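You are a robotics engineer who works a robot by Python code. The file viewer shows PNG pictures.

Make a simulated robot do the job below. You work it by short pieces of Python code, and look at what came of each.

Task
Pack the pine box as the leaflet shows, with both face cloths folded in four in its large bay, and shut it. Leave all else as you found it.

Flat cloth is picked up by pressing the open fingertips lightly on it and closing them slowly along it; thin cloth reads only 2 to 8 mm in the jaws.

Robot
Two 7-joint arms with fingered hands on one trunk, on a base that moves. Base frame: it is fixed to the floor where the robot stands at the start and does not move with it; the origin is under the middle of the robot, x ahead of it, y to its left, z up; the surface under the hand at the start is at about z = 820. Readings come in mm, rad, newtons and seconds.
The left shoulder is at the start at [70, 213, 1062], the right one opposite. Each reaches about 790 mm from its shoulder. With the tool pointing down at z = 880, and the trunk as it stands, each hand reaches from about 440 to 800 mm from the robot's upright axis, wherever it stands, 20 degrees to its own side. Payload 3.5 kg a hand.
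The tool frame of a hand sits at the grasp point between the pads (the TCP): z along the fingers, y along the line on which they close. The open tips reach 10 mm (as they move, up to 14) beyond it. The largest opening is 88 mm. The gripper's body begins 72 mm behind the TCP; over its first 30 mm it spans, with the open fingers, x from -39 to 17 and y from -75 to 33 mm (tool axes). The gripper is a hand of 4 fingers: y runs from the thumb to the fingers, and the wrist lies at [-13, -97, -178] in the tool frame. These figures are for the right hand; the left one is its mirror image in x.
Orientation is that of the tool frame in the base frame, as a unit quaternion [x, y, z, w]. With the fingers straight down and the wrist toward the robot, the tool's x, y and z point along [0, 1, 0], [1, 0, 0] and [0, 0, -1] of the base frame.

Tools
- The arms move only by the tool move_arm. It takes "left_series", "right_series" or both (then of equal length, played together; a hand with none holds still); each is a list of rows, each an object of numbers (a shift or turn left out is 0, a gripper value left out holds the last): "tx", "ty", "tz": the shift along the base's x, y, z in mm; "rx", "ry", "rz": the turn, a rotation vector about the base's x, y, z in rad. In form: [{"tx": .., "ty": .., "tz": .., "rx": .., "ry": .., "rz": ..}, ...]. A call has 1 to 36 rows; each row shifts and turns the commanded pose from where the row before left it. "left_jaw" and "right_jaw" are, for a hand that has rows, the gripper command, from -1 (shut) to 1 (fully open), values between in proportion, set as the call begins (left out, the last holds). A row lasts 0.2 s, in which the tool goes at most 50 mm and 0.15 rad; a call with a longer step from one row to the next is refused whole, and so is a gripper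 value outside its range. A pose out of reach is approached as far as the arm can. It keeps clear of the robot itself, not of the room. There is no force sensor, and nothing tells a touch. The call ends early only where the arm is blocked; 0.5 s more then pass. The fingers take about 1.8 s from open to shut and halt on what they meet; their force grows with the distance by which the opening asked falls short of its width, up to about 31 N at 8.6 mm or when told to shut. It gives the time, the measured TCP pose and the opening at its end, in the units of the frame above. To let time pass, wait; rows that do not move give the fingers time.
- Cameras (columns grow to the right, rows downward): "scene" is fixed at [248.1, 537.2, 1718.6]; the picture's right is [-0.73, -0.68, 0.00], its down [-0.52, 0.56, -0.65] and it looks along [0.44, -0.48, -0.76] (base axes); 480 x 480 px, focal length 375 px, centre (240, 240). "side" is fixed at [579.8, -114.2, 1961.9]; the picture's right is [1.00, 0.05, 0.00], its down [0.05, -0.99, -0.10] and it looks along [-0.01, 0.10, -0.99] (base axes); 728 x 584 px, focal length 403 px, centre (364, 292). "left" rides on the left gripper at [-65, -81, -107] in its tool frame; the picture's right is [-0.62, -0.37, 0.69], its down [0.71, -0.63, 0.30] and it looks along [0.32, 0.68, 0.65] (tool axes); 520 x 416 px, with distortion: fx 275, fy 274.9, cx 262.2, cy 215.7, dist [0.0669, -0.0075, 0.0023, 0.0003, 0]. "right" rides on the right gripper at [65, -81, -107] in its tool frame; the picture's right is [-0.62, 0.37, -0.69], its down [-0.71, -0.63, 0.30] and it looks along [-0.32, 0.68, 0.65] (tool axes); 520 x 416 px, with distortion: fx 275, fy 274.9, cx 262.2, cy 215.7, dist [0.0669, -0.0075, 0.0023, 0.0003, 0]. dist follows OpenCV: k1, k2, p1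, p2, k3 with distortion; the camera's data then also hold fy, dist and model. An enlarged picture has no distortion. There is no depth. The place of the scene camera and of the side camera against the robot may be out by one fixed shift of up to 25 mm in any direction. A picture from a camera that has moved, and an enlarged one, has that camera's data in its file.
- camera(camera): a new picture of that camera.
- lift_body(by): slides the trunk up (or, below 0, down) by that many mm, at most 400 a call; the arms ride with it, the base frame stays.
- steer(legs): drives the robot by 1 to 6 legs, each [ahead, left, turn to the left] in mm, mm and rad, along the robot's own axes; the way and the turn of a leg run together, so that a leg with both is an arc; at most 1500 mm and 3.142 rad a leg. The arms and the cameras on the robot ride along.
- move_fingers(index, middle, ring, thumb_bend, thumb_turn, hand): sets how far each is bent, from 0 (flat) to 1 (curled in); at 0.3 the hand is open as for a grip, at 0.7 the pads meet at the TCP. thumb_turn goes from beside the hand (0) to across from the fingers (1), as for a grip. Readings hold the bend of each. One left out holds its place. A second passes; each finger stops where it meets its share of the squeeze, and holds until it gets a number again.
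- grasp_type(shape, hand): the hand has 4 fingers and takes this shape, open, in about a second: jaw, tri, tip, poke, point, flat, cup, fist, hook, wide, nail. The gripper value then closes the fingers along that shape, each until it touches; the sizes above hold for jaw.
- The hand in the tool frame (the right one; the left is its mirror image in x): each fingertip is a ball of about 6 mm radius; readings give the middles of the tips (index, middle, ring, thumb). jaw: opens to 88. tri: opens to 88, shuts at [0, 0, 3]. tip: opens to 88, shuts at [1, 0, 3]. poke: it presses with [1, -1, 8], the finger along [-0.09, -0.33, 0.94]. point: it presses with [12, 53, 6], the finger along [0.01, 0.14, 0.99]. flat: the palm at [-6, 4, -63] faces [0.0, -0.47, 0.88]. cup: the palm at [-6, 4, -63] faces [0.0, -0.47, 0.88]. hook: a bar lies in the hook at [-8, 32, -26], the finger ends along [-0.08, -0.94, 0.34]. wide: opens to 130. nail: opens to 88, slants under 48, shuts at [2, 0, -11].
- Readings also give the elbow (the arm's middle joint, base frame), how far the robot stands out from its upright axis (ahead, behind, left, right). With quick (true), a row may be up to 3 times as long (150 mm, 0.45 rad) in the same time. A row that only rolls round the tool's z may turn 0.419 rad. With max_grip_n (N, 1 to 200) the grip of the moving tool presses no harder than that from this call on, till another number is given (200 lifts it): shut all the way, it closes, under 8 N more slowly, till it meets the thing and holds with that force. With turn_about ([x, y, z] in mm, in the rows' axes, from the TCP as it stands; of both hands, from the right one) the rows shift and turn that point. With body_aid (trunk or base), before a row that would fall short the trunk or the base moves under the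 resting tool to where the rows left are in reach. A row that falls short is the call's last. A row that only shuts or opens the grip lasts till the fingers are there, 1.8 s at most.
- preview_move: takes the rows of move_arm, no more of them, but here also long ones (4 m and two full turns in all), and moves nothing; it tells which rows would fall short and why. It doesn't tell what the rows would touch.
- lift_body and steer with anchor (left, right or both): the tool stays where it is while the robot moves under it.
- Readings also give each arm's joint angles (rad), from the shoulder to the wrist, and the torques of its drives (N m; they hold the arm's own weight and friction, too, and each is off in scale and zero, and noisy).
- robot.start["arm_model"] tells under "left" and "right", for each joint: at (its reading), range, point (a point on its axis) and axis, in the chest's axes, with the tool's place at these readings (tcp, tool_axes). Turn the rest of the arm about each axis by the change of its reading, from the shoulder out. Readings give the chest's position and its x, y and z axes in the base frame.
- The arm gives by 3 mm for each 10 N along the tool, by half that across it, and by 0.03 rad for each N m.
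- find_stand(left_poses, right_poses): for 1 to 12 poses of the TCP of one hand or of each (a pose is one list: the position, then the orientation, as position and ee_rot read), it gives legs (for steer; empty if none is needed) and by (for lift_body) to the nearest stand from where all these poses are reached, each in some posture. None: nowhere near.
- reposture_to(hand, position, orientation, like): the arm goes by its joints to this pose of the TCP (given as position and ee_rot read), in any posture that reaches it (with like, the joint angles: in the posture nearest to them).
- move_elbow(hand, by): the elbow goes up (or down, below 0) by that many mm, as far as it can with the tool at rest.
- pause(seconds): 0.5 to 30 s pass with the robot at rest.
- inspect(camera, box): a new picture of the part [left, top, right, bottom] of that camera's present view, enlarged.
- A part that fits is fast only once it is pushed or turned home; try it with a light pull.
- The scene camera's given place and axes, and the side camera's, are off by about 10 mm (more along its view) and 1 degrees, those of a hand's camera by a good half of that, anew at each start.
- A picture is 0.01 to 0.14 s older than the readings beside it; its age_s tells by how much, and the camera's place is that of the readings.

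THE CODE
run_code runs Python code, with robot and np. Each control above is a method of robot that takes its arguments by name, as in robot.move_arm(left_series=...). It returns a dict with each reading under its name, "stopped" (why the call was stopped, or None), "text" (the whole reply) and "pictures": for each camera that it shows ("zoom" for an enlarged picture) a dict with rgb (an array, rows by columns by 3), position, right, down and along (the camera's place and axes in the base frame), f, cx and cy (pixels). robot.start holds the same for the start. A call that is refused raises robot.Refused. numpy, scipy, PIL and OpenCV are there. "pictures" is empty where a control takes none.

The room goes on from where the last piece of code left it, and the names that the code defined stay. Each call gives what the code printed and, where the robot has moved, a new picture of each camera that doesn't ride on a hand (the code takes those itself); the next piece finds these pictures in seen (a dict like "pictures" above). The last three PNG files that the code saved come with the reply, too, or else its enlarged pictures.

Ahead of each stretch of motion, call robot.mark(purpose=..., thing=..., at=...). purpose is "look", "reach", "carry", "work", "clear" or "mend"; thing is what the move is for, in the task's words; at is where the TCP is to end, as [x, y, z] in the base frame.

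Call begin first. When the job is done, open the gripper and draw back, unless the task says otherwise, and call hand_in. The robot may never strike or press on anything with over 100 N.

Request:
begin()

```text
The code runs in /workdir/runs/start0.
time: 0.0
left_position: [387.3, 536.0, 1068.6]
left_ee_rot: [0.707, 0.707, 0.0, -0.001]
left_opening: 87.8
left_shape: jaw
left_bend: [0.3, 0.3, 0.3, 0.3, 0.97]
left_fingertips: [[-5.1, 49.3, 1.6], [9.3, 50.0, 3.5], [22.5, 49.2, 0.0], [-0.1, -49.9, 1.1]]
left_joint angles: [2.763, 0.284, -1.321, 1.518, -1.182, -0.541, -0.272]
left_joint torques: [6.9, -8.67, -2.0, -4.85, -0.22, 0.56, -0.01]
left_elbow: [176.5, 323.5, 1316.5]
right_position: [510.0, -233.5, 1015.9]
right_ee_rot: [0.707, 0.707, -0.001, 0.001]
right_opening: 87.6
right_shape: jaw
right_bend: [0.3, 0.3, 0.3, 0.3, 0.97]
right_fingertips: [[5.0, 48.9, 2.2], [-8.9, 49.9, 2.0], [-22.9, 50.0, 0.3], [-0.2, -49.8, 0.9]]
right_joint angles: [2.897, 0.424, 0.3, 1.984, 0.517, -0.258, -0.283]
right_joint torques: [8.25, -2.24, 3.01, -4.43, -0.37, 0.39, 0.03]
right_elbow: [165.6, -328.1, 1320.1]
trunk travel left (down, up): [-625.0, 215.0]
robot x, y, heading: [-3.2, 0.1, -0.001]
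stands out: [574.0, 265.0, 593.0, 395.0]
chest position: [2.6, 0.8, 1062.1]
chest axes: [[1.0, 0.0, -0.0023], [0.0, 1.0, -0.0007], [0.0023, 0.0007, 1.0]]
at 0 s; pictures: scene, side
```

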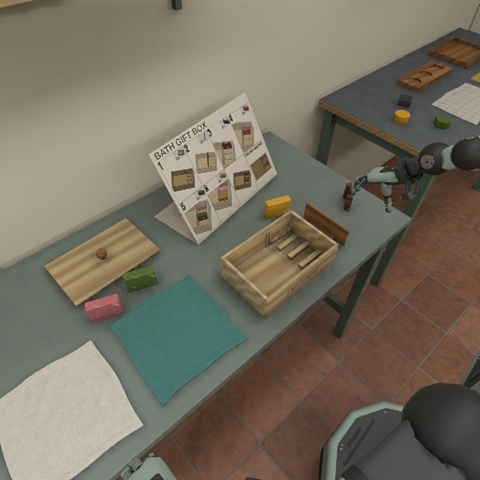

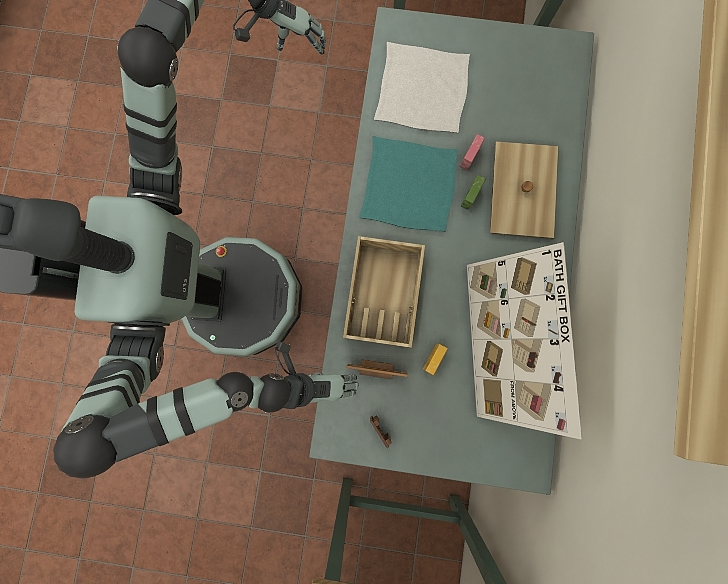

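```python
from PIL import Image
import os
def save(p,name,scale=1):
    im=Image.fromarray(np.asarray(p['rgb']).astype('uint8'))
    if scale!=1: im=im.resize((int(im.width*scale),int(im.height*scale)),Image.LANCZOS)
    im.save(name)
r=robot.inspect(camera='scene',box=[140,85,290,250]); z1=r['pictures']['zoom']; print(z1['rgb'].shape); save(z1,'a.png')
r=robot.inspect(camera='side',box=[455,235,595,445]); z2=r['pictures']['zoom']; print(z2['rgb'].shape)
Image.fromarray(np.rot90(z2['rgb'])).save('b.png')
r=robot.inspect(camera='side',box=[325,225,465,455]); z3=r['pictures']['zoom']; save(z3,'c.png')
print(r['text'])
print(robot.start.keys())
```

```text
(480, 480, 3)
(584, 728, 3)
2.54 times; it has an f, cx and cy of its own
dict_keys(['stopped', 'text', 'time', 'left_position', 'left_ee_rot', 'left_opening', 'left_shape', 'left_bend', 'left_fingertips', 'left_joint angles', 'left_joint torques', 'left_elbow', 'right_position', 'right_ee_rot', 'right_opening', 'right_shape', 'right_bend', 'right_fingertips', 'right_joint angles', 'right_joint torques', 'right_elbow', 'trunk travel left (down, up)', 'robot x, y, heading', 'stands out', 'chest position', 'chest axes', 'pictures', 'arm_model'])
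at 0 s; pictures: a.png, b.png, c.png
```

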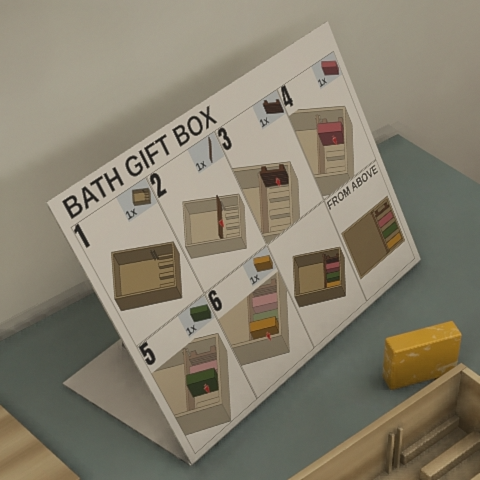

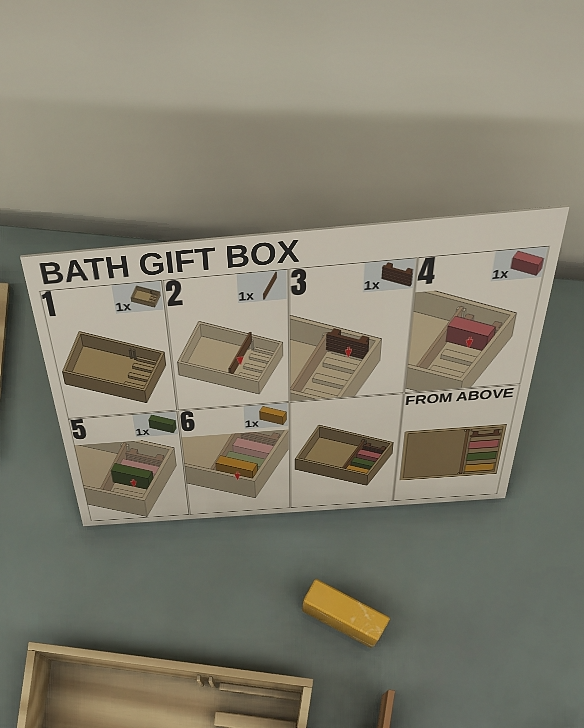

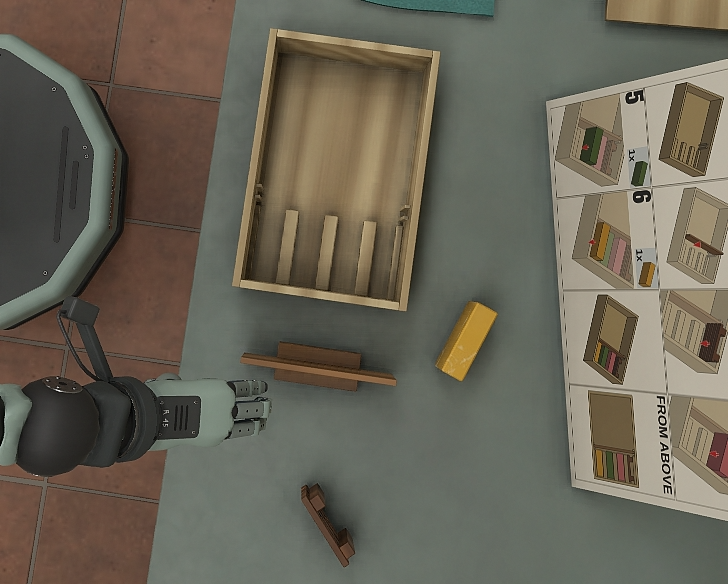

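```python
def zoom(cam,box,name=None,rot=0):
    z=robot.inspect(camera=cam,box=box)['pictures']['zoom']
    if name: Image.fromarray(np.rot90(z['rgb'],rot)).save(name)
    return z
z=zoom('side',[490,245,570,345],'a.png',1)
z=zoom('side',[490,335,570,435],'b.png',1)
z=zoom('side',[462,335,542,435],'c.png',1)
```

```text
at 0 s; pictures: a.png, b.png, c.png
```

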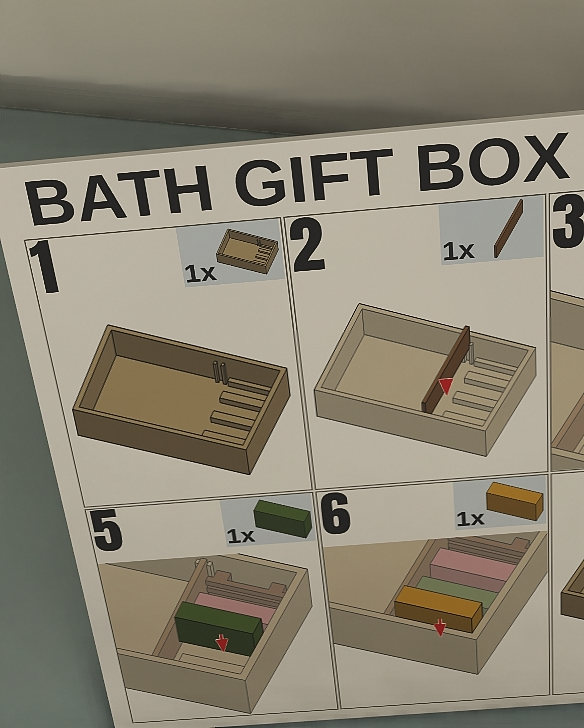

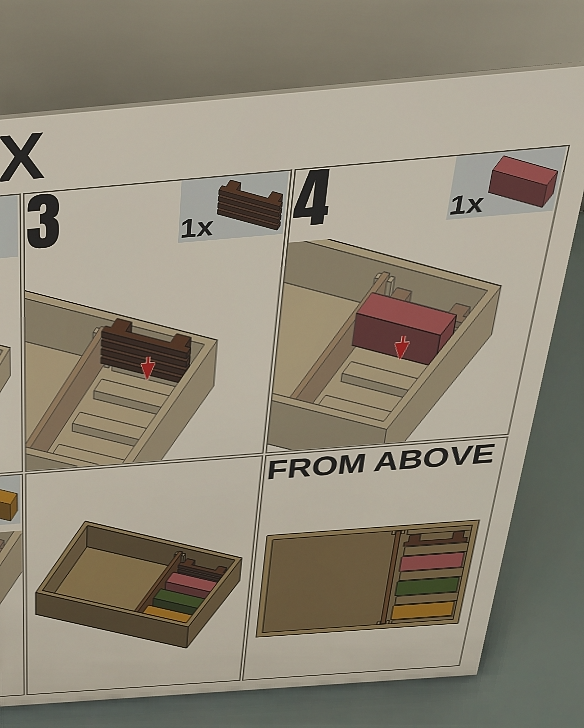

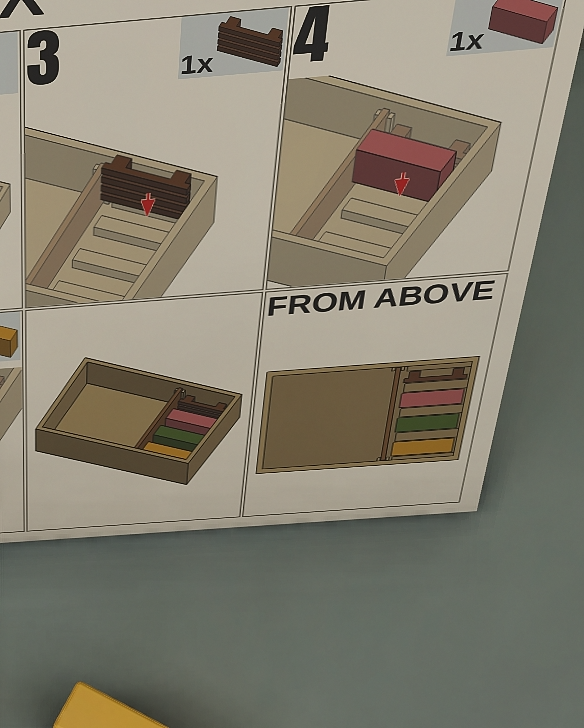

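```python
z=zoom('scene',[215,195,355,325],'a.png')
z=zoom('scene',[290,165,370,255],'b.png')
z=zoom('side',[335,345,455,455],'c.png',1)
```

```text
at 0 s; pictures: a.png, b.png, c.png
```

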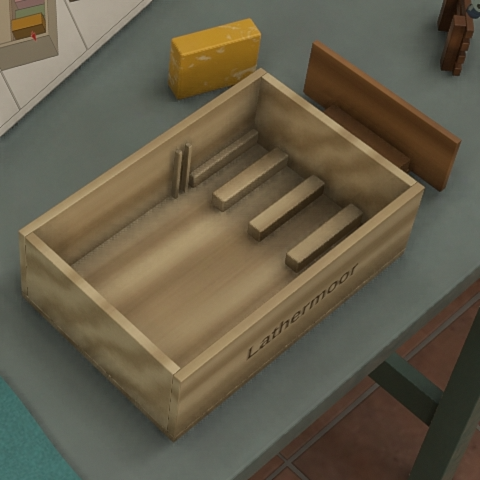

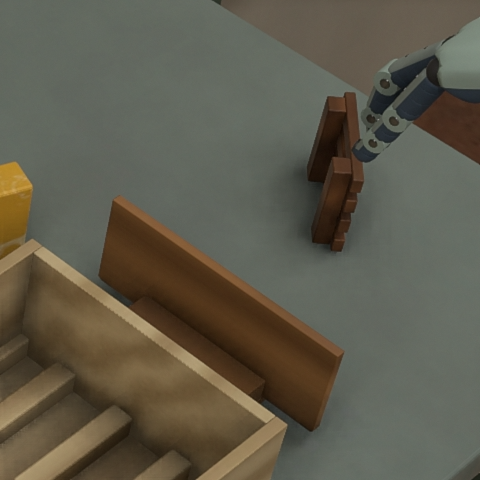

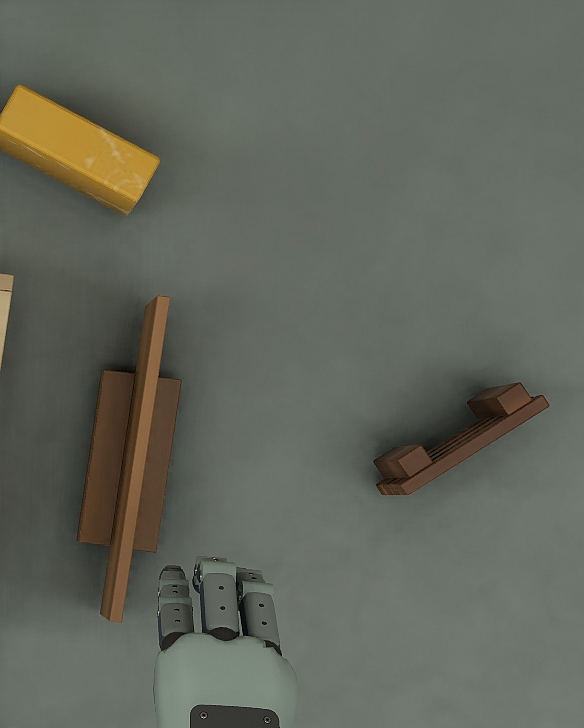

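```python
z=zoom('side',[350,30,570,245],'a.png',1)
z=zoom('scene',[40,205,180,345],'b.png')
z=zoom('side',[450,125,570,240],'c.png',1)
```

```text
at 0 s; pictures: a.png, b.png, c.png
```

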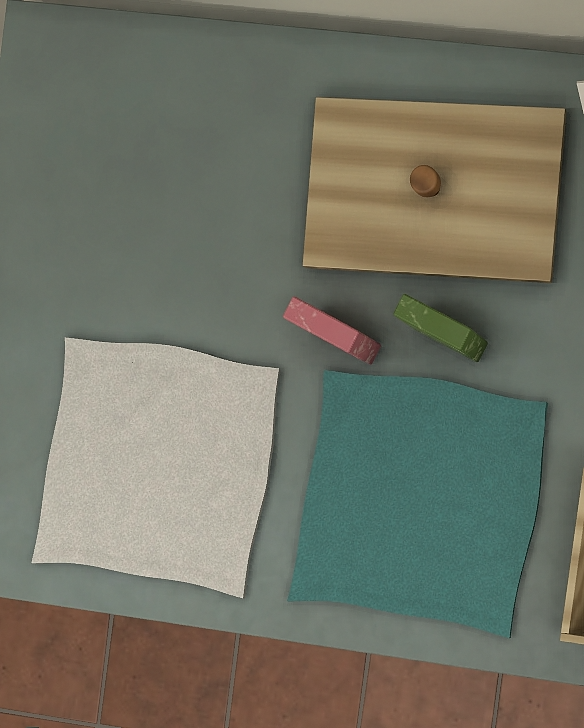

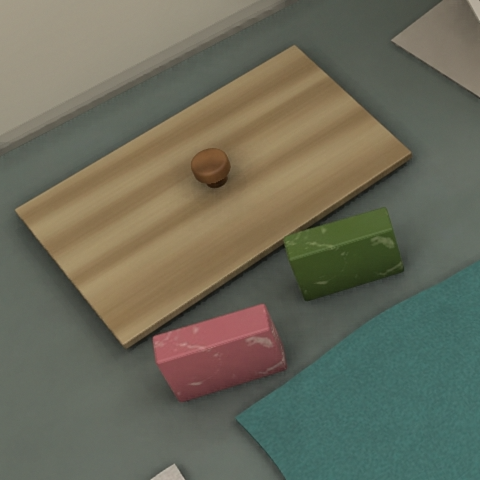

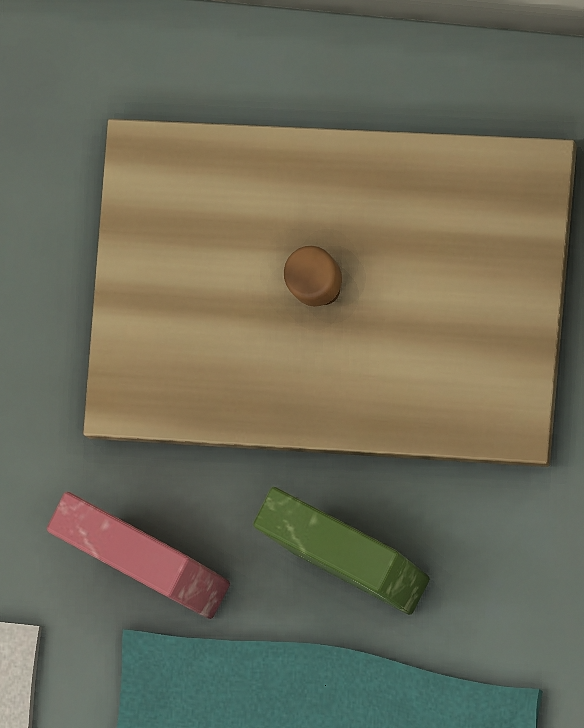

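```python
for c in ['left','right']:
    r=robot.camera(camera=c); p=r['pictures'][c]; save(p,c+'.png',1.5)
    print({k:v for k,v in p.items() if k!='rgb'})
for c in ['scene','side']:
    print({k:v for k,v in robot.start['pictures'][c].items() if k!='rgb'})
print(robot.start['arm_model'])
z=zoom('side',[335,230,435,355],'c.png',1)
```

```text
{'position': array([ 305.8,  470.4, 1175.9]), 'right': array([-0.369 , -0.6205, -0.692 ]), 'down': array([-0.6306,  0.7141, -0.304 ]), 'along': array([ 0.6828,  0.3242, -0.6548]), 'f': 275.0, 'cx': 262.2, 'cy': 215.7, 'fy': 274.9, 'dist': array([ 0.0669, -0.0075,  0.0023,  0.0003,  0.    ]), 'model': 'radial', 'age_s': 0.097}
{'position': array([ 428. , -168.8, 1124.2]), 'right': array([ 0.3678, -0.6198,  0.6932]), 'down': array([-0.6308, -0.714 , -0.3038]), 'along': array([ 0.6833, -0.3254, -0.6536]), 'f': 275.0, 'cx': 262.2, 'cy': 215.7, 'fy': 274.9, 'dist': array([ 0.0669, -0.0075,  0.0023,  0.0003,  0.    ]), 'model': 'radial', 'age_s': 0.089}
{'position': array([ 248.1,  537.2, 1718.6]), 'right': array([-0.7339, -0.6792,  0.    ]), 'down': array([-0.5164,  0.558 , -0.6495]), 'along': array([ 0.4412, -0.4767, -0.7603]), 'f': 375.2, 'cx': 240.0, 'cy': 240.0, 'age_s': 0.098}
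{'position': array([ 579.8, -114.2, 1961.9]), 'right': array([0.9986, 0.0536, 0.    ]), 'down': array([ 0.0533, -0.9934, -0.1014]), 'along': array([-0.0054,  0.1013, -0.9948]), 'f': 402.8, 'cx': 364.0, 'cy': 292.0, 'age_s': 0.077}
{'left': {'at': [2.76303, 0.28431, -1.32191, 1.51791, -1.18176, -0.5407, -0.27262], 'range': [[-1.15192, 2.96706], [-0.40143, 2.56563], [-2.56563, 2.56563], [0.03491, 2.51327], [-1.46608, 1.46608], [-2.00713, 2.00713], [-3.00197, 3.00197]], 'point': [[67.6, 144.6, 0.4], [67.6, 212.1, 0.5], [98.8, 236.9, 79.5], [175.4, 321.6, 254.0], [218.1, 537.5, 215.0], [284.2, 547.6, 187.4], [317.5, 547.6, 143.6]], 'axis': [[0.0, -1.0, -0.0007], [-0.93, -0.0003, 0.3675], [-0.3528, -0.2798, -0.8929], [-0.9268, 0.2362, 0.2922], [0.3455, 0.2302, 0.9098], [0.2149, -0.9631, 0.1621], [-0.6054, -0.0011, 0.7959]], 'slides': [False, False, False, False, False, False, False], 'tcp': [381.9, 535.2, 10.0], 'tool_axes': [[-0.0007, 1.0, 0.0009], [1.0, 0.0007, 0.0045], [0.0045, 0.0009, -1.0]]}, 'right': {'at': [2.8969, 0.42464, 0.30107, 1.98444, 0.51714, -0.25831, -0.28187], 'range': [[-1.15192, 2.96706], [-0.40143, 2.56563], [-2.56563, 2.56563], [0.03491, 2.51327], [-1.46608, 1.46608], [-2.00713, 2.00713], [-3.00197, 3.00197]], 'point': [[67.6, -146.2, 0.2], [67.6, -213.6, 0.2], [86.9, -250.2, 78.4], [159.8, -327.6, 257.9], [351.3, -243.8, 178.9], [407.7, -248.9, 133.9], [441.0, -248.9, 90.2]], 'axis': [[0.0, -1.0, -0.0007], [0.9708, 0.0002, -0.24], [0.2187, -0.4126, 0.8843], [-0.1934, 0.8699, 0.4537], [-0.5847, 0.2692, -0.7653], [-0.2214, -0.9605, -0.1687], [0.6052, 0.0003, -0.7961]], 'slides': [False, False, False, False, False, False, False], 'tcp': [505.3, -236.2, -43.5], 'tool_axes': [[-0.0001, 1.0, 0.0003], [1.0, 0.0001, 0.0043], [0.0043, 0.0003, -1.0]]}}
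at 0 s; pictures: left.png, right.png, c.png
```

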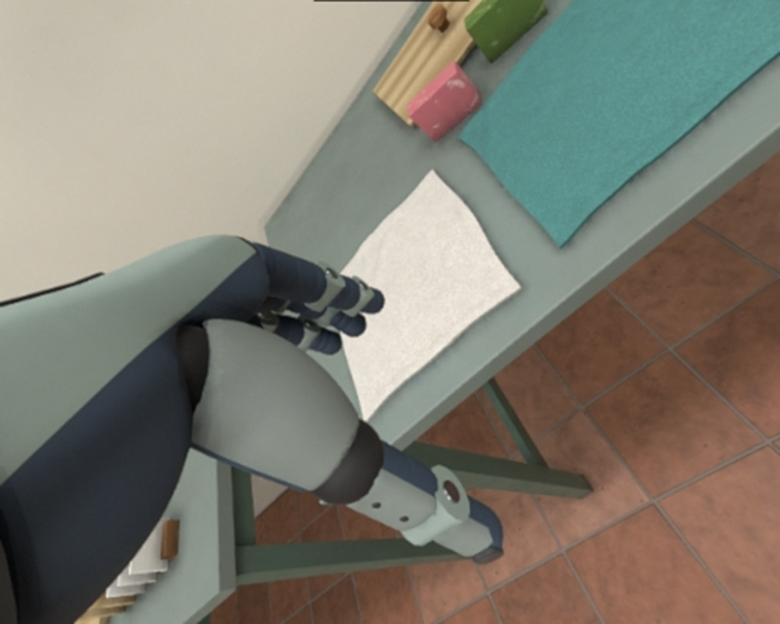

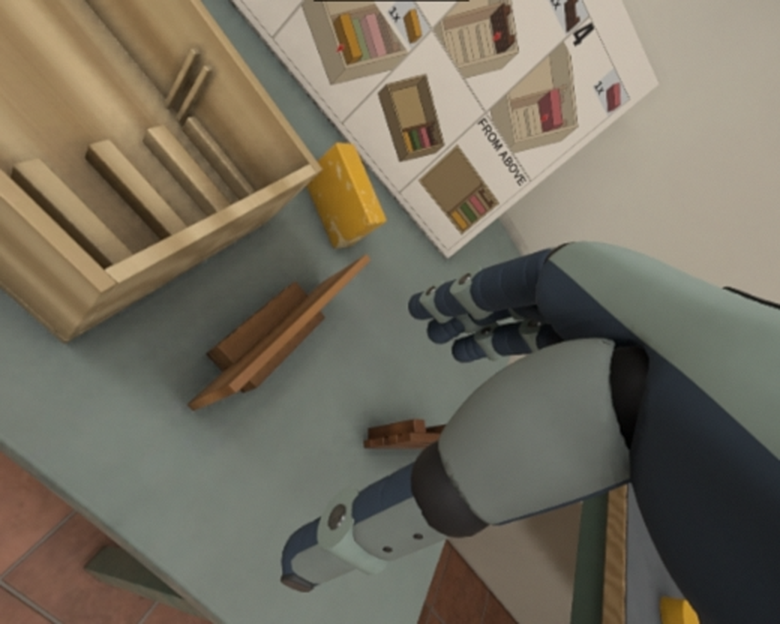

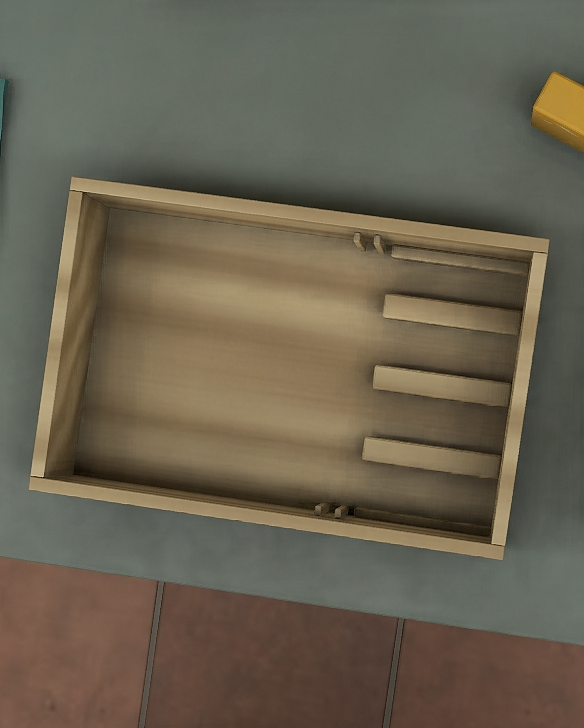

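```python
import cv2
from PIL import ImageDraw
from scipy.spatial.transform import Rotation as Rot
from scipy.optimize import least_squares
np.set_printoptions(precision=2,suppress=True,linewidth=160)
def camR(p): return np.array([p['right'],p['down'],p['along']],float)
def ray_cam(p,u,v):
    if 'dist' in p and p['dist'] is not None:
        K=np.array([[p['f'],0,p['cx']],[0,p.get('fy',p['f']),p['cy']],[0,0,1.]])
        xy=cv2.undistortPoints(np.array([[[u,v]]],float),K,np.array(p['dist'],float))[0,0]
    else: xy=np.array([(u-p['cx'])/p['f'],(v-p['cy'])/p['f']])
    return np.array([xy[0],xy[1],1.])
def grid(p,name,scale=1.5,step=50):
    im=Image.fromarray(p['rgb']).resize((int(p['rgb'].shape[1]*scale),int(p['rgb'].shape[0]*scale)),Image.LANCZOS)
    d=ImageDraw.Draw(im)
    for u in range(0,p['rgb'].shape[1],step):
        d.line([(u*scale,0),(u*scale,8)],fill=(255,255,0)); d.text((u*scale+2,8),str(u),fill=(255,255,0))
    for v in range(0,p['rgb'].shape[0],step):
        d.line([(0,v*scale),(8,v*scale)],fill=(255,255,0)); d.text((10,v*scale-4),str(v),fill=(255,255,0))
    im.save(name)
Z={}
Z['side_box']=zoom('side',[325,230,445,355],'a.png')
Z['scene_box']=zoom('scene',[215,200,345,330],'b.png')
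Z['right_box']=zoom('right',[0,0,300,290],'c.png')
for k,z in Z.items(): print(k,{a:b for a,b in z.items() if a!='rgb'},z['rgb'].shape)
```

```text
side_box {'position': array([ 579.8, -114.2, 1961.9]), 'right': array([1.  , 0.05, 0.  ]), 'down': array([ 0.05, -0.99, -0.1 ]), 'along': array([-0.01,  0.1 , -0.99]), 'f': 1881.9, 'cx': 265.9, 'cy': 289.7, 'age_s': 0.077} (584, 728, 3)
scene_box {'position': array([ 248.1,  537.2, 1718.6]), 'right': array([-0.73, -0.68,  0.  ]), 'down': array([-0.52,  0.56, -0.65]), 'along': array([ 0.44, -0.48, -0.76]), 'f': 1385.2, 'cx': 92.3, 'cy': 147.7, 'age_s': 0.098} (480, 480, 3)
right_box {'position': array([ 428. , -168.8, 1124.2]), 'right': array([ 0.37, -0.62,  0.69]), 'down': array([-0.63, -0.71, -0.3 ]), 'along': array([ 0.68, -0.33, -0.65]), 'f': 406.0, 'cx': 384.3, 'cy': 308.4, 'age_s': 0.089} (417, 520, 3)
at 0 s; pictures: a.png, b.png, c.png
```

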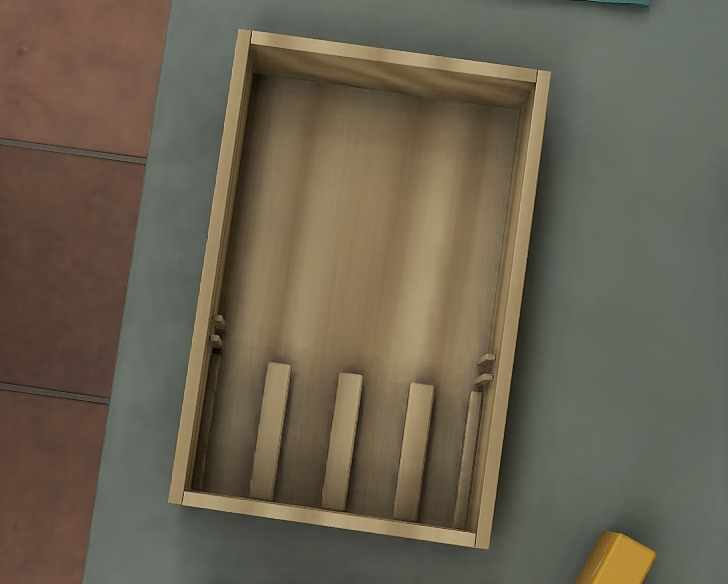

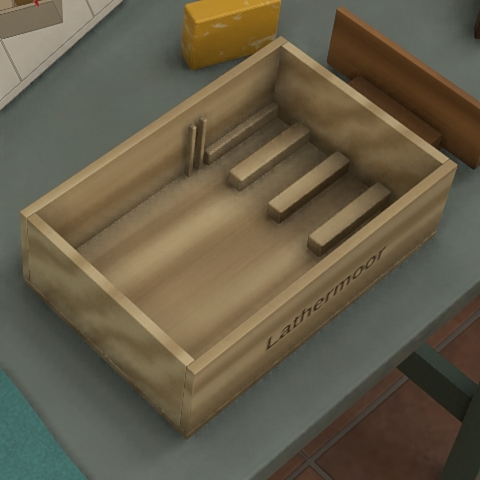

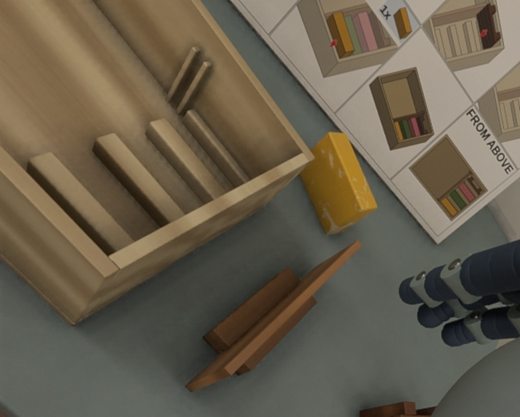

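```python
BASE={c:robot.camera(camera=c)['pictures'][c] for c in ['scene','side','left','right']}
def norm2pix(p,xy):
    x,y=xy[0],xy[1]
    if p.get('dist') is not None:
        k1,k2,p1,p2,k3=p['dist']; r2=x*x+y*y; rad=1+k1*r2+k2*r2*r2+k3*r2**3
        x,y=x*rad+2*p1*x*y+p2*(r2+2*x*x), y*rad+p1*(r2+2*y*y)+2*p2*x*y
    return np.array([p['f']*x+p['cx'],p.get('fy',p['f'])*y+p['cy']])
def tiles(cam,pts,name,mag=10,half=100,cols=4,base=None):
    # pts: dict name->(u,v) in the camera's plain picture; tiles centred exactly there, 'mag' px per plain pixel
    base=base or robot.camera(camera=cam)['pictures'][cam]
    H,W=base['rgb'].shape[:2]
    n=len(pts); rows=(n+cols-1)//cols
    M=Image.new('RGB',(cols*2*half,rows*2*half)); info={}
    for i,(k,(u,v)) in enumerate(pts.items()):
        w=W/12; h=H/12
        l=min(max(u-w,0),W-2*w); t=min(max(v-h,0),H-2*h)
        z=robot.inspect(camera=cam,box=[int(l),int(t),int(l+2*w),int(t+2*h)])['pictures']['zoom']
        n0=ray_cam(base,u,v)[:2]; F=base['f']*mag
        s=z['f']/F
        A=np.array([[s,0,z['cx']-0.5+z['f']*n0[0]-s*(half-0.5)],[0,s,z['cy']-0.5+z['f']*n0[1]-s*(half-0.5)]])
        t_=cv2.warpAffine(z['rgb'],A,(2*half,2*half),flags=cv2.INTER_CUBIC|cv2.WARP_INVERSE_MAP)
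        t_=np.clip((t_/255.)**0.8*255*1.1,0,255).astype('uint8')
        im=Image.fromarray(t_); d=ImageDraw.Draw(im)
        for a,b in [(-14,-5),(5,14)]:
            d.line([(half+a,half),(half+b,half)],fill=(255,0,0)); d.line([(half,half+a),(half,half+b)],fill=(255,0,0))
        d.text((3,3),k,fill=(255,255,0)); d.rectangle([0,0,2*half-1,2*half-1],outline=(0,0,0))
        M.paste(im,((i%cols)*2*half,(i//cols)*2*half))
        info[k]=dict(n0=n0,F=F,c=((i%cols)*2*half+half,(i//cols)*2*half+half),cam=cam,base={a:b for a,b in base.items() if a!='rgb'})
    M.save(name); return info
def z2p(z,cam,u,v): return tuple(norm2pix(BASE[cam],ray_cam(z,u,v)))
zb=Z['side_box']
pts={'box_nl':z2p(zb,'side',239,29),'box_fl':z2p(zb,'side',551,71),'box_fr':z2p(zb,'side',489,548),'box_nr':z2p(zb,'side',168,502),
 'wh_nl':(387,42),'wh_fl':(470,53),'wh_fr':(458,132),'wh_nr':(374,121),
 'te_nl':(373,137),'te_fl':(457,149),'te_fr':(446,231),'te_nr':(360,217),
 'lid_nl':(495,142),'lid_fl':(558,146),'lid_fr':(555,237),'lid_nr':(491,234),
 'leaf_bl':(467,264),'leaf_br':(477,416),'leaf_tl':(564,242),'leaf_tr':(581,438)}
T1=tiles('side',pts,'a.png',cols=5)
zb=Z['scene_box']
pts={'box_nl':z2p(zb,'scene',190,371),'box_fl':z2p(zb,'scene',21,213),'box_fr':z2p(zb,'scene',282,37),'box_nr':z2p(zb,'scene',457,165),
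 'box_nlb':z2p(zb,'scene',186,437),'wh_fr':(91,341),'wh_nr':(142,425),'tab_nr':(411,219),
 'te_nl':(165,403),'te_fl':(110,327),'te_fr':(189,276),'te_nr':(246,339),
 'lid_nl':(76,305),'lid_fl':(45,266),'lid_fr':(126,218),'lid_nr':(160,250),
 'leaf_bl':(199,244),'leaf_br':(278,174),'leaf_tl':(149,153),'leaf_tr':(246,93)}
T2=tiles('scene',pts,'b.png',cols=5)
```

```text
at 0 s; pictures: a.png, b.png
```

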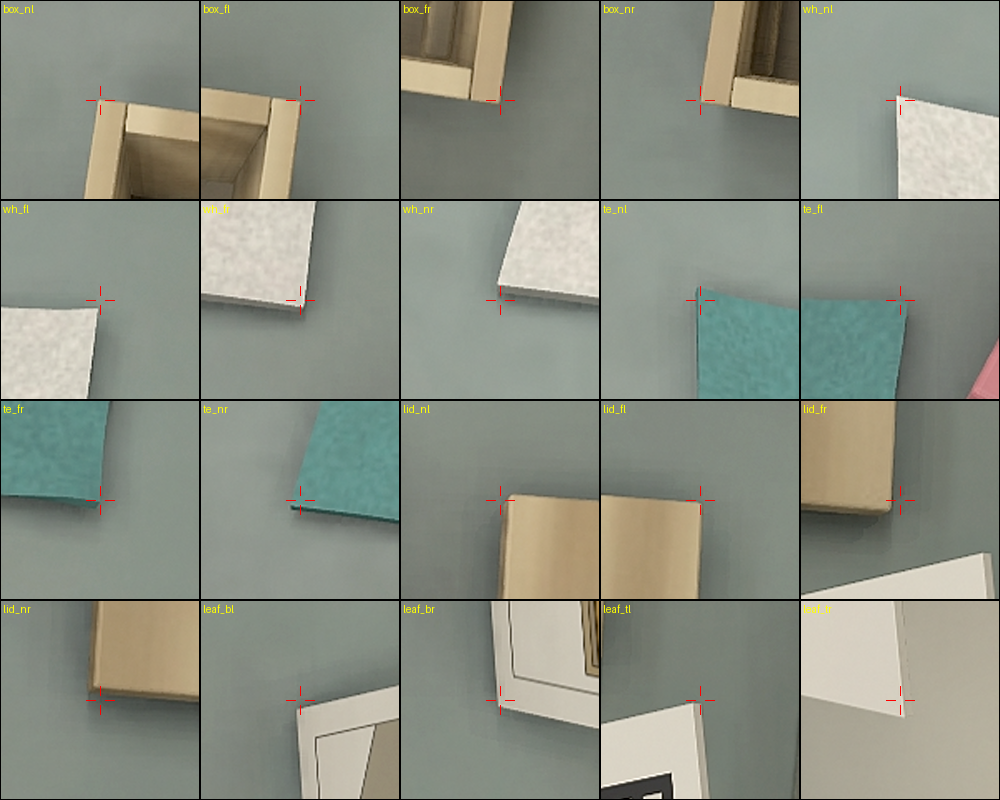

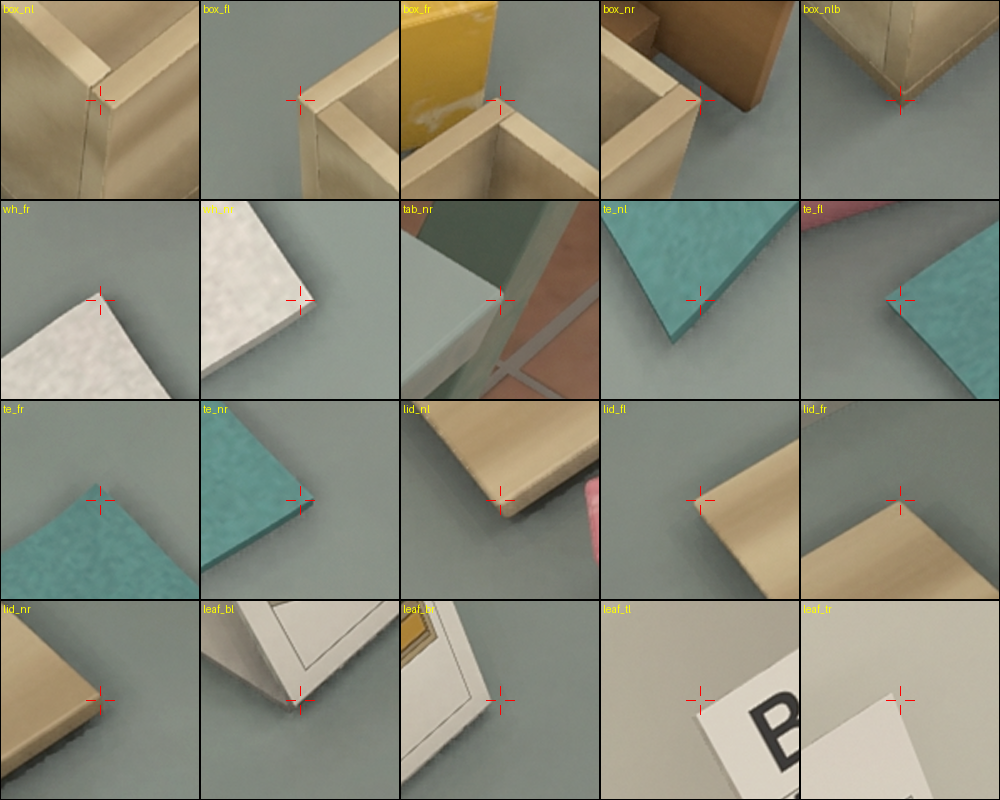

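```python
OBS=[]
def rec(T,d,sig=1.0):
    for k,(u,v) in d.items():
        t=T[k]; n=t['n0']+(np.array([u,v])-np.array(t['c']))/t['F']
        OBS.append(dict(k=k,cam=t['cam'],n=n,pos=np.array(t['base']['position'],float),R=camR(t['base']),sig=sig*1.5/t['F']))
rec(T1,dict(box_nl=(100,100),box_fl=(300,101),box_fr=(500,103),box_nr=(701,101),wh_nl=(897,95),wh_fl=(98,309),wh_fr=(303,306),wh_nr=(498,284),te_nl=(698,288),te_fl=(907,301),te_fr=(99,500),te_nr=(292,506),lid_nl=(510,495),lid_fl=(700,502),lid_fr=(890,508),lid_nr=(95,688),leaf_bl=(298,709),leaf_br=(499,707),leaf_tl=(693,703),leaf_tr=(904,717)))
rec(T2,dict(box_nl=(110,108),box_fl=(298,98),box_fr=(499,98),box_nr=(701,101),box_nlb=(903,107),wh_fr=(100,292),wh_nr=(314,298),tab_nr=(502,296),te_nl=(671,333),te_fl=(886,299),te_fr=(98,483),te_nr=(314,498),lid_nl=(506,507),lid_fl=(693,501),lid_fr=(900,501),lid_nr=(101,699),leaf_bl=(297,706),leaf_br=(490,700),leaf_tl=(696,716),leaf_tr=(892,693)))
S=1.5
pts={'box_fr':(320/S,167/S),'box_nr':(103/S,291/S),'box_nrb':(68/S,342/S),'leaf_br':(447/S,258/S),'leaf_tr':(659/S,83/S),'div_f':(368/S,258/S),'div_n':(191/S,406/S),
'R_i':(420/S,305/S),'R_m':(438/S,331/S),'R_r':(463/S,350/S),'R_t':(298/S,573/S)}
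T3=tiles('right',pts,'a.png',mag=6,cols=4)
pts={'wh_fr':(433/S,170/S),'wh_nr':(521/S,287/S),'wh_nl':(365/S,420/S),'te_fl':(461/S,138/S),'te_nl':(561/S,245/S),'lid_nl':(412/S,124/S),'lid_fl':(374/S,92/S),'tab_fl':(265/S,228/S),
'L_i':(372/S,300/S),'L_m':(355/S,324/S),'L_r':(330/S,343/S),'L_t':(488/S,546/S)}
T4=tiles('left',pts,'b.png',mag=6,cols=4)
def Rq(q): return Rot.from_quat(q).as_matrix()
def proj0(p,X):
    c=camR(p)@(np.array(X)-p['position']); return norm2pix(p,c[:2]/c[2])
TIPS={}
for h,H in [('left','L'),('right','R')]:
    for n,t in zip('imrt',robot.start[h+'_fingertips']):
        TIPS[H+'_'+n]=np.array(robot.start[h+'_position'])+Rq(robot.start[h+'_ee_rot'])@np.array(t)
for k,v in TIPS.items(): print(k,v,proj0(BASE['side'],v),proj0(BASE['scene'],v),proj0(BASE['left' if k[0]=='L' else 'right'],v))
zs=zoom('side',[245,0,345,70]); zs2=zoom('scene',[335,150,415,230])
M=Image.new('RGB',(728+480,584)); M.paste(Image.fromarray(zs['rgb']),(0,0)); M.paste(Image.fromarray(zs2['rgb']),(728,0)); d=ImageDraw.Draw(M)
for k,v in TIPS.items():
    u=proj0(zs,v) if k[0]=='L' else proj0(zs2,v)+[728,0]
    d.ellipse([u[0]-2,u[1]-2,u[0]+2,u[1]+2],fill=(255,0,0))
M.save('c.png')
```

```text
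L_i [ 436.6   530.9  1066.92] [318.34  57.12] [153.52 447.98] [246.34 206.33]
L_m [ 437.3   545.3  1065.04] [319.11  52.02] [146.05 455.62] [235.24 222.  ]
L_r [ 436.5   558.5  1068.56] [318.97  45.8 ] [138.97 462.79] [220.27 234.94]
L_t [ 337.4   535.9  1067.57] [276.77  52.87] [194.66 503.7 ] [318.27 363.69]
R_i [ 558.9  -228.51 1013.69] [352.33 382.17] [345.53 193.04] [275.17 206.04]
R_m [ 559.9  -242.41 1013.93] [352.42 388.32] [347.96 190.33] [288.35 219.92]
R_r [ 560.   -256.4  1015.66] [352.1  394.61] [350.77 187.37] [302.32 233.52]
R_t [ 460.2 -233.7 1015. ] [309.53 382.19] [378.6  208.85] [204.21 361.21]
at 0 s; pictures: a.png, b.png, c.png
```

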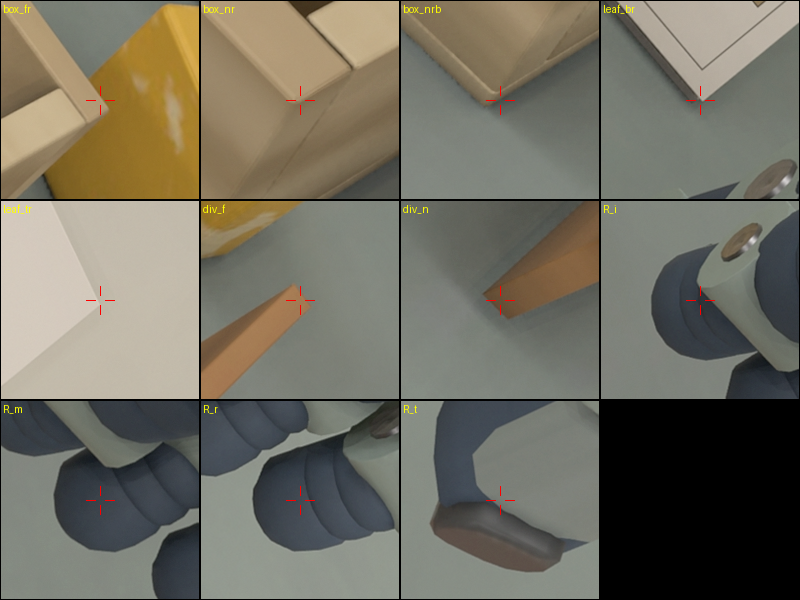

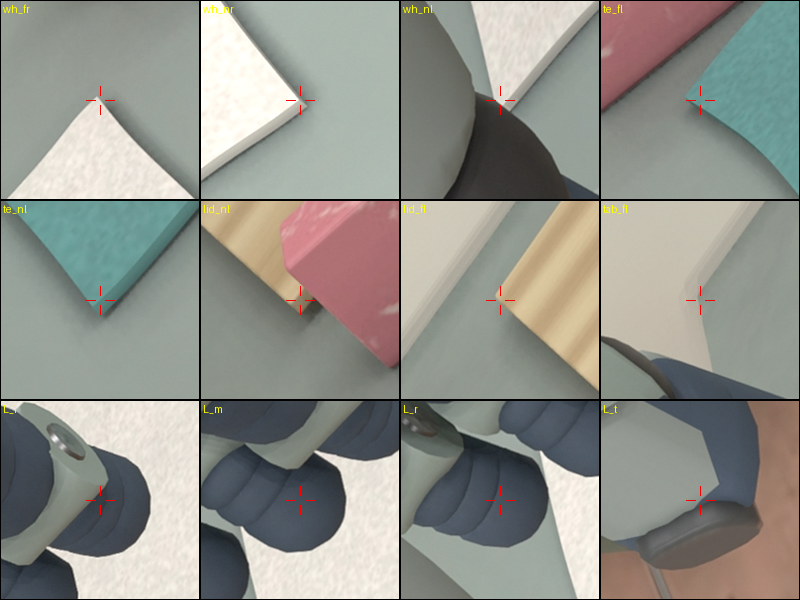

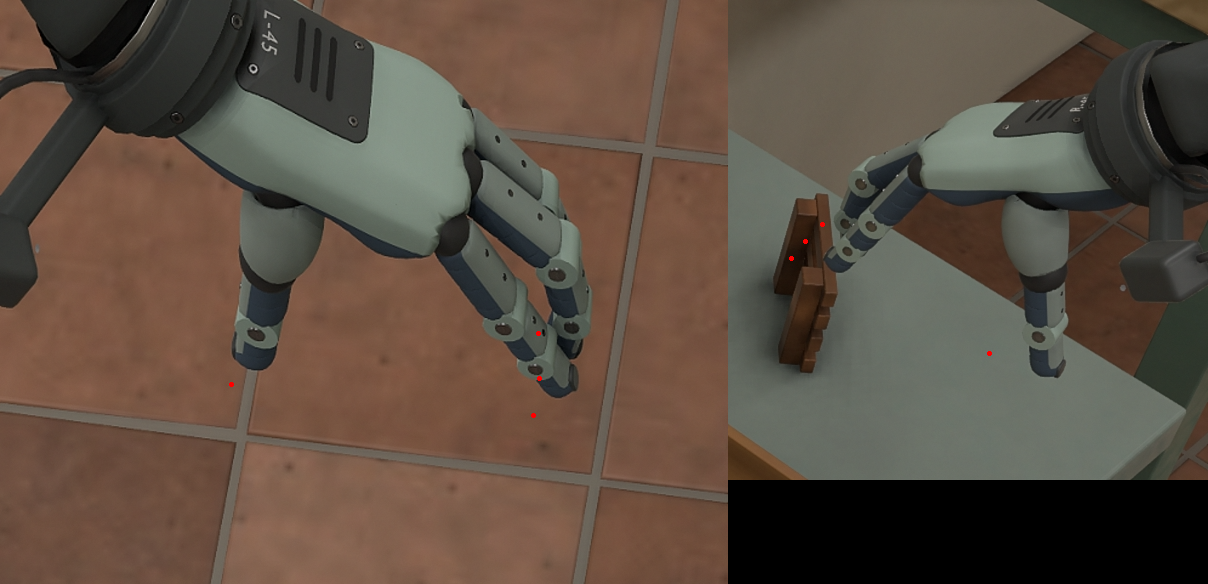

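```python
rec(T3,dict(box_fr=(109,109),box_nr=(299,102),box_nrb=(489,107),leaf_br=(702,101),leaf_tr=(99,304)))
rec(T3,dict(R_i=(706,305),R_m=(106,500),R_r=(305,500)),sig=4)
rec(T4,dict(wh_fr=(98,96),wh_nr=(302,103),te_fl=(686,98),te_nl=(98,310),lid_fl=(496,297)))
rec(T4,dict(L_i=(96,503),L_m=(294,500),L_r=(497,497)),sig=4)
def recz(z,cam,d,sig=1.5):
    for k,(u,v) in d.items():
        OBS.append(dict(k=k,cam=cam,n=ray_cam(z,u+0.5,v+0.5)[:2],pos=np.array(z['position'],float),R=camR(z),sig=sig/z['f']))
recz(zs,'side',dict(L_i=(558,380),L_t=(254,350)),sig=4)
recz(zs2,'scene',dict(R_i=(111,260),R_t=(318,362)),sig=4)
CAMS=['scene','side','left','right']
CORR={c:np.zeros(6) for c in CAMS}
def pose(cam,pos,R,corr=None):
    c=CORR[cam] if corr is None else corr
    return pos+R.T@c[:3], Rot.from_rotvec(c[3:]).as_matrix()@R
def tri(obs):
    A=np.zeros((3,3)); b=np.zeros(3)
    for o in obs:
        P,R=pose(o['cam'],o['pos'],o['R']); d=R.T@np.r_[o['n'],1]; d/=np.linalg.norm(d)
        M=np.eye(3)-np.outer(d,d); A+=M; b+=M@P
    return np.linalg.solve(A,b)
KNOWN=dict(TIPS)
LEVEL=[['box_nl','box_fl','box_fr','box_nr'],['lid_nl','lid_fl','lid_fr','lid_nr'],['wh_fr','wh_nr','te_nl','te_fl','te_fr','te_nr'],['leaf_bl','leaf_br'],['leaf_tl','leaf_tr']]
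def BA(verbose=True):
    global PTS
    names=sorted({o['k'] for o in OBS if o['k'] not in KNOWN and sum(p['k']==o['k'] for p in OBS)>=2})
    X0=np.array([tri([o for o in OBS if o['k']==k]) for k in names])
    use=[o for o in OBS if o['k'] in names or o['k'] in KNOWN]
    def res(x):
        C={c:x[6*i:6*i+6] for i,c in enumerate(CAMS)}; sh=x[24:27]
        P=dict(zip(names,x[27:].reshape(-1,3))); P.update(KNOWN); r=[]
        dR={c:Rot.from_rotvec(C[c][3:]).as_matrix() for c in CAMS}
        for o in use:
            p=o['pos']+o['R'].T@C[o['cam']][:3]; c=dR[o['cam']]@o['R']@(P[o['k']]-p)
            sg=np.hypot(o['sig'],0.001 if o['cam'] in('left','right') else 0)
            r+=list((c[:2]/c[2]-o['n'])/sg)
        for c in CAMS:
            if c in('scene','side'): r+=list(C[c][:3]/np.array([15,15,20]))+list(C[c][3:]/0.014)
            else: r+=list(C[c][:3]/3.5)+list(C[c][3:]/0.008)
        r+=list(sh)
        for g in LEVEL:
            zz=[P[k][2] for k in g if k in P]; r+=list((np.array(zz)-np.mean(zz))/0.4)
        a,b,c,d=[P[k] for k in LEVEL[0]]
        r+=list((a+c-b-d)/0.4)+[(np.linalg.norm(a-c)-np.linalg.norm(b-d))/0.4]
        return np.array(r)
    x0=np.r_[np.concatenate([CORR[c] for c in CAMS]),np.zeros(3),X0.ravel()]
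    s=least_squares(res,x0,x_scale='jac',loss='soft_l1',f_scale=2)
    for i,c in enumerate(CAMS): CORR[c]=s.x[6*i:6*i+6].copy()
    PTS=dict(zip(names,s.x[27:].reshape(-1,3)))
    cov=np.linalg.inv(s.jac.T@s.jac); sd=np.sqrt(np.diag(cov))
    if verbose:
        for c in CAMS: print(c,CORR[c][:3],np.degrees(CORR[c][3:]))
        for i,k in enumerate(names): print(k,PTS[k],sd[27+3*i:30+3*i])
        rr=res(s.x)[:2*len(use)].reshape(-1,2)
        print('rms',np.sqrt((rr**2).mean()),[(o['k'],o['cam'],np.round(e,1).tolist()) for o,e in zip(use,rr) if np.abs(e).max()>2])
BA()
```

```text
scene [-5.3   0.99 33.48] [-0.06  0.25  1.01]
side [11.11  6.32  1.65] [0.22 1.02 0.23]
left [-0.23  3.72  1.32] [0.06 0.03 0.34]
right [-1.73 -1.02  5.29] [0.5  0.53 0.31]
box_fl [720.85 115.47 908.17] [1.43 0.72 1.53]
box_fr [ 698.2  -154.71  908.25] [1.6  0.97 1.51]
box_nl [542.94 130.39 908.24] [1.02 0.72 1.52]
box_nr [ 520.06 -139.69  908.27] [1.2  1.03 1.5 ]
leaf_bl [851.18  83.87 825.39] [1.85 0.81 1.91]
leaf_br [ 893.7  -333.73  825.34] [2.33 1.48 1.93]
leaf_tl [1000.35   99.46 1084.84] [2.07 0.97 1.61]
leaf_tr [1042.57 -318.02 1084.81] [2.58 1.3  1.62]
lid_fl [1100.3   444.73  832.44] [2.39 1.59 2.06]
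lid_fr [1092.16  173.94  832.41] [2.47 1.1  2.04]
lid_nl [921.13 449.34 832.31] [1.85 1.38 2.02]
lid_nr [913.41 179.19 832.  ] [1.92 0.92 2.02]
te_fl [813.03 424.69 825.44] [1.65 1.21 1.84]
te_fr [788.67 177.73 826.15] [1.65 0.87 1.85]
te_nl [563.84 451.98 825.86] [1.07 1.08 1.84]
te_nr [538.04 204.6  825.5 ] [1.04 0.73 1.81]
wh_fr [813.13 475.07 825.56] [1.65 1.32 1.83]
wh_nr [563.28 503.14 825.51] [1.09 1.2  1.84]
rms 0.6034646346394483 [('te_fr', 'side', [0.4, 2.1]), ('te_fr', 'scene', [-0.7, 2.4])]
at 0 s; pictures: none, as the robot has not moved
```

```python
def proj(p,cam,X):
    P,R=pose(cam,np.array(p['position'],float),camR(p)); c=R@(np.array(X,float)-P); return norm2pix(p,c[:2]/c[2])
def ray(p,cam,u,v):
    P,R=pose(cam,np.array(p['position'],float),camR(p)); d=R.T@ray_cam(p,u,v); return P,d/np.linalg.norm(d)
def onz(p,cam,u,v,z):
    P,d=ray(p,cam,u,v); return P+d*(z-P[2])/d[2]
def tri2(*views):
    A=np.zeros((3,3)); b=np.zeros(3); L=[]
    for p,cam,u,v in views:
        P,d=ray(p,cam,u,v); M=np.eye(3)-np.outer(d,d); A+=M; b+=M@P; L.append((P,M))
    X=np.linalg.solve(A,b); return X,max(np.linalg.norm(M@(X-P)) for P,M in L)
def big(cam,box,name,scale=1.6,gam=0.75):
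    z=robot.inspect(camera=cam,box=box)['pictures']['zoom']; z=dict(z)
    im=cv2.resize(z['rgb'],None,fx=scale,fy=scale,interpolation=cv2.INTER_CUBIC)
    sx=im.shape[1]/z['rgb'].shape[1]
    z['rgb']=np.clip((im/255.)**gam*255*1.05,0,255).astype('uint8'); z['f']*=sx; z['cx']*=sx; z['cy']*=sx
    if 'fy' in z: z['fy']*=sx
    z['cam']=cam
    Image.fromarray(z['rgb']).save(name); return z
Z['s1']=big('side',[335,335,456,452],'a.png',1.6)
Z['c1']=big('scene',[292,172,372,252],'b.png',2)
Z['r1']=big('right',[110,150,310,310],'c.png',2)
```

```text
at 0 s; pictures: a.png, b.png, c.png
```

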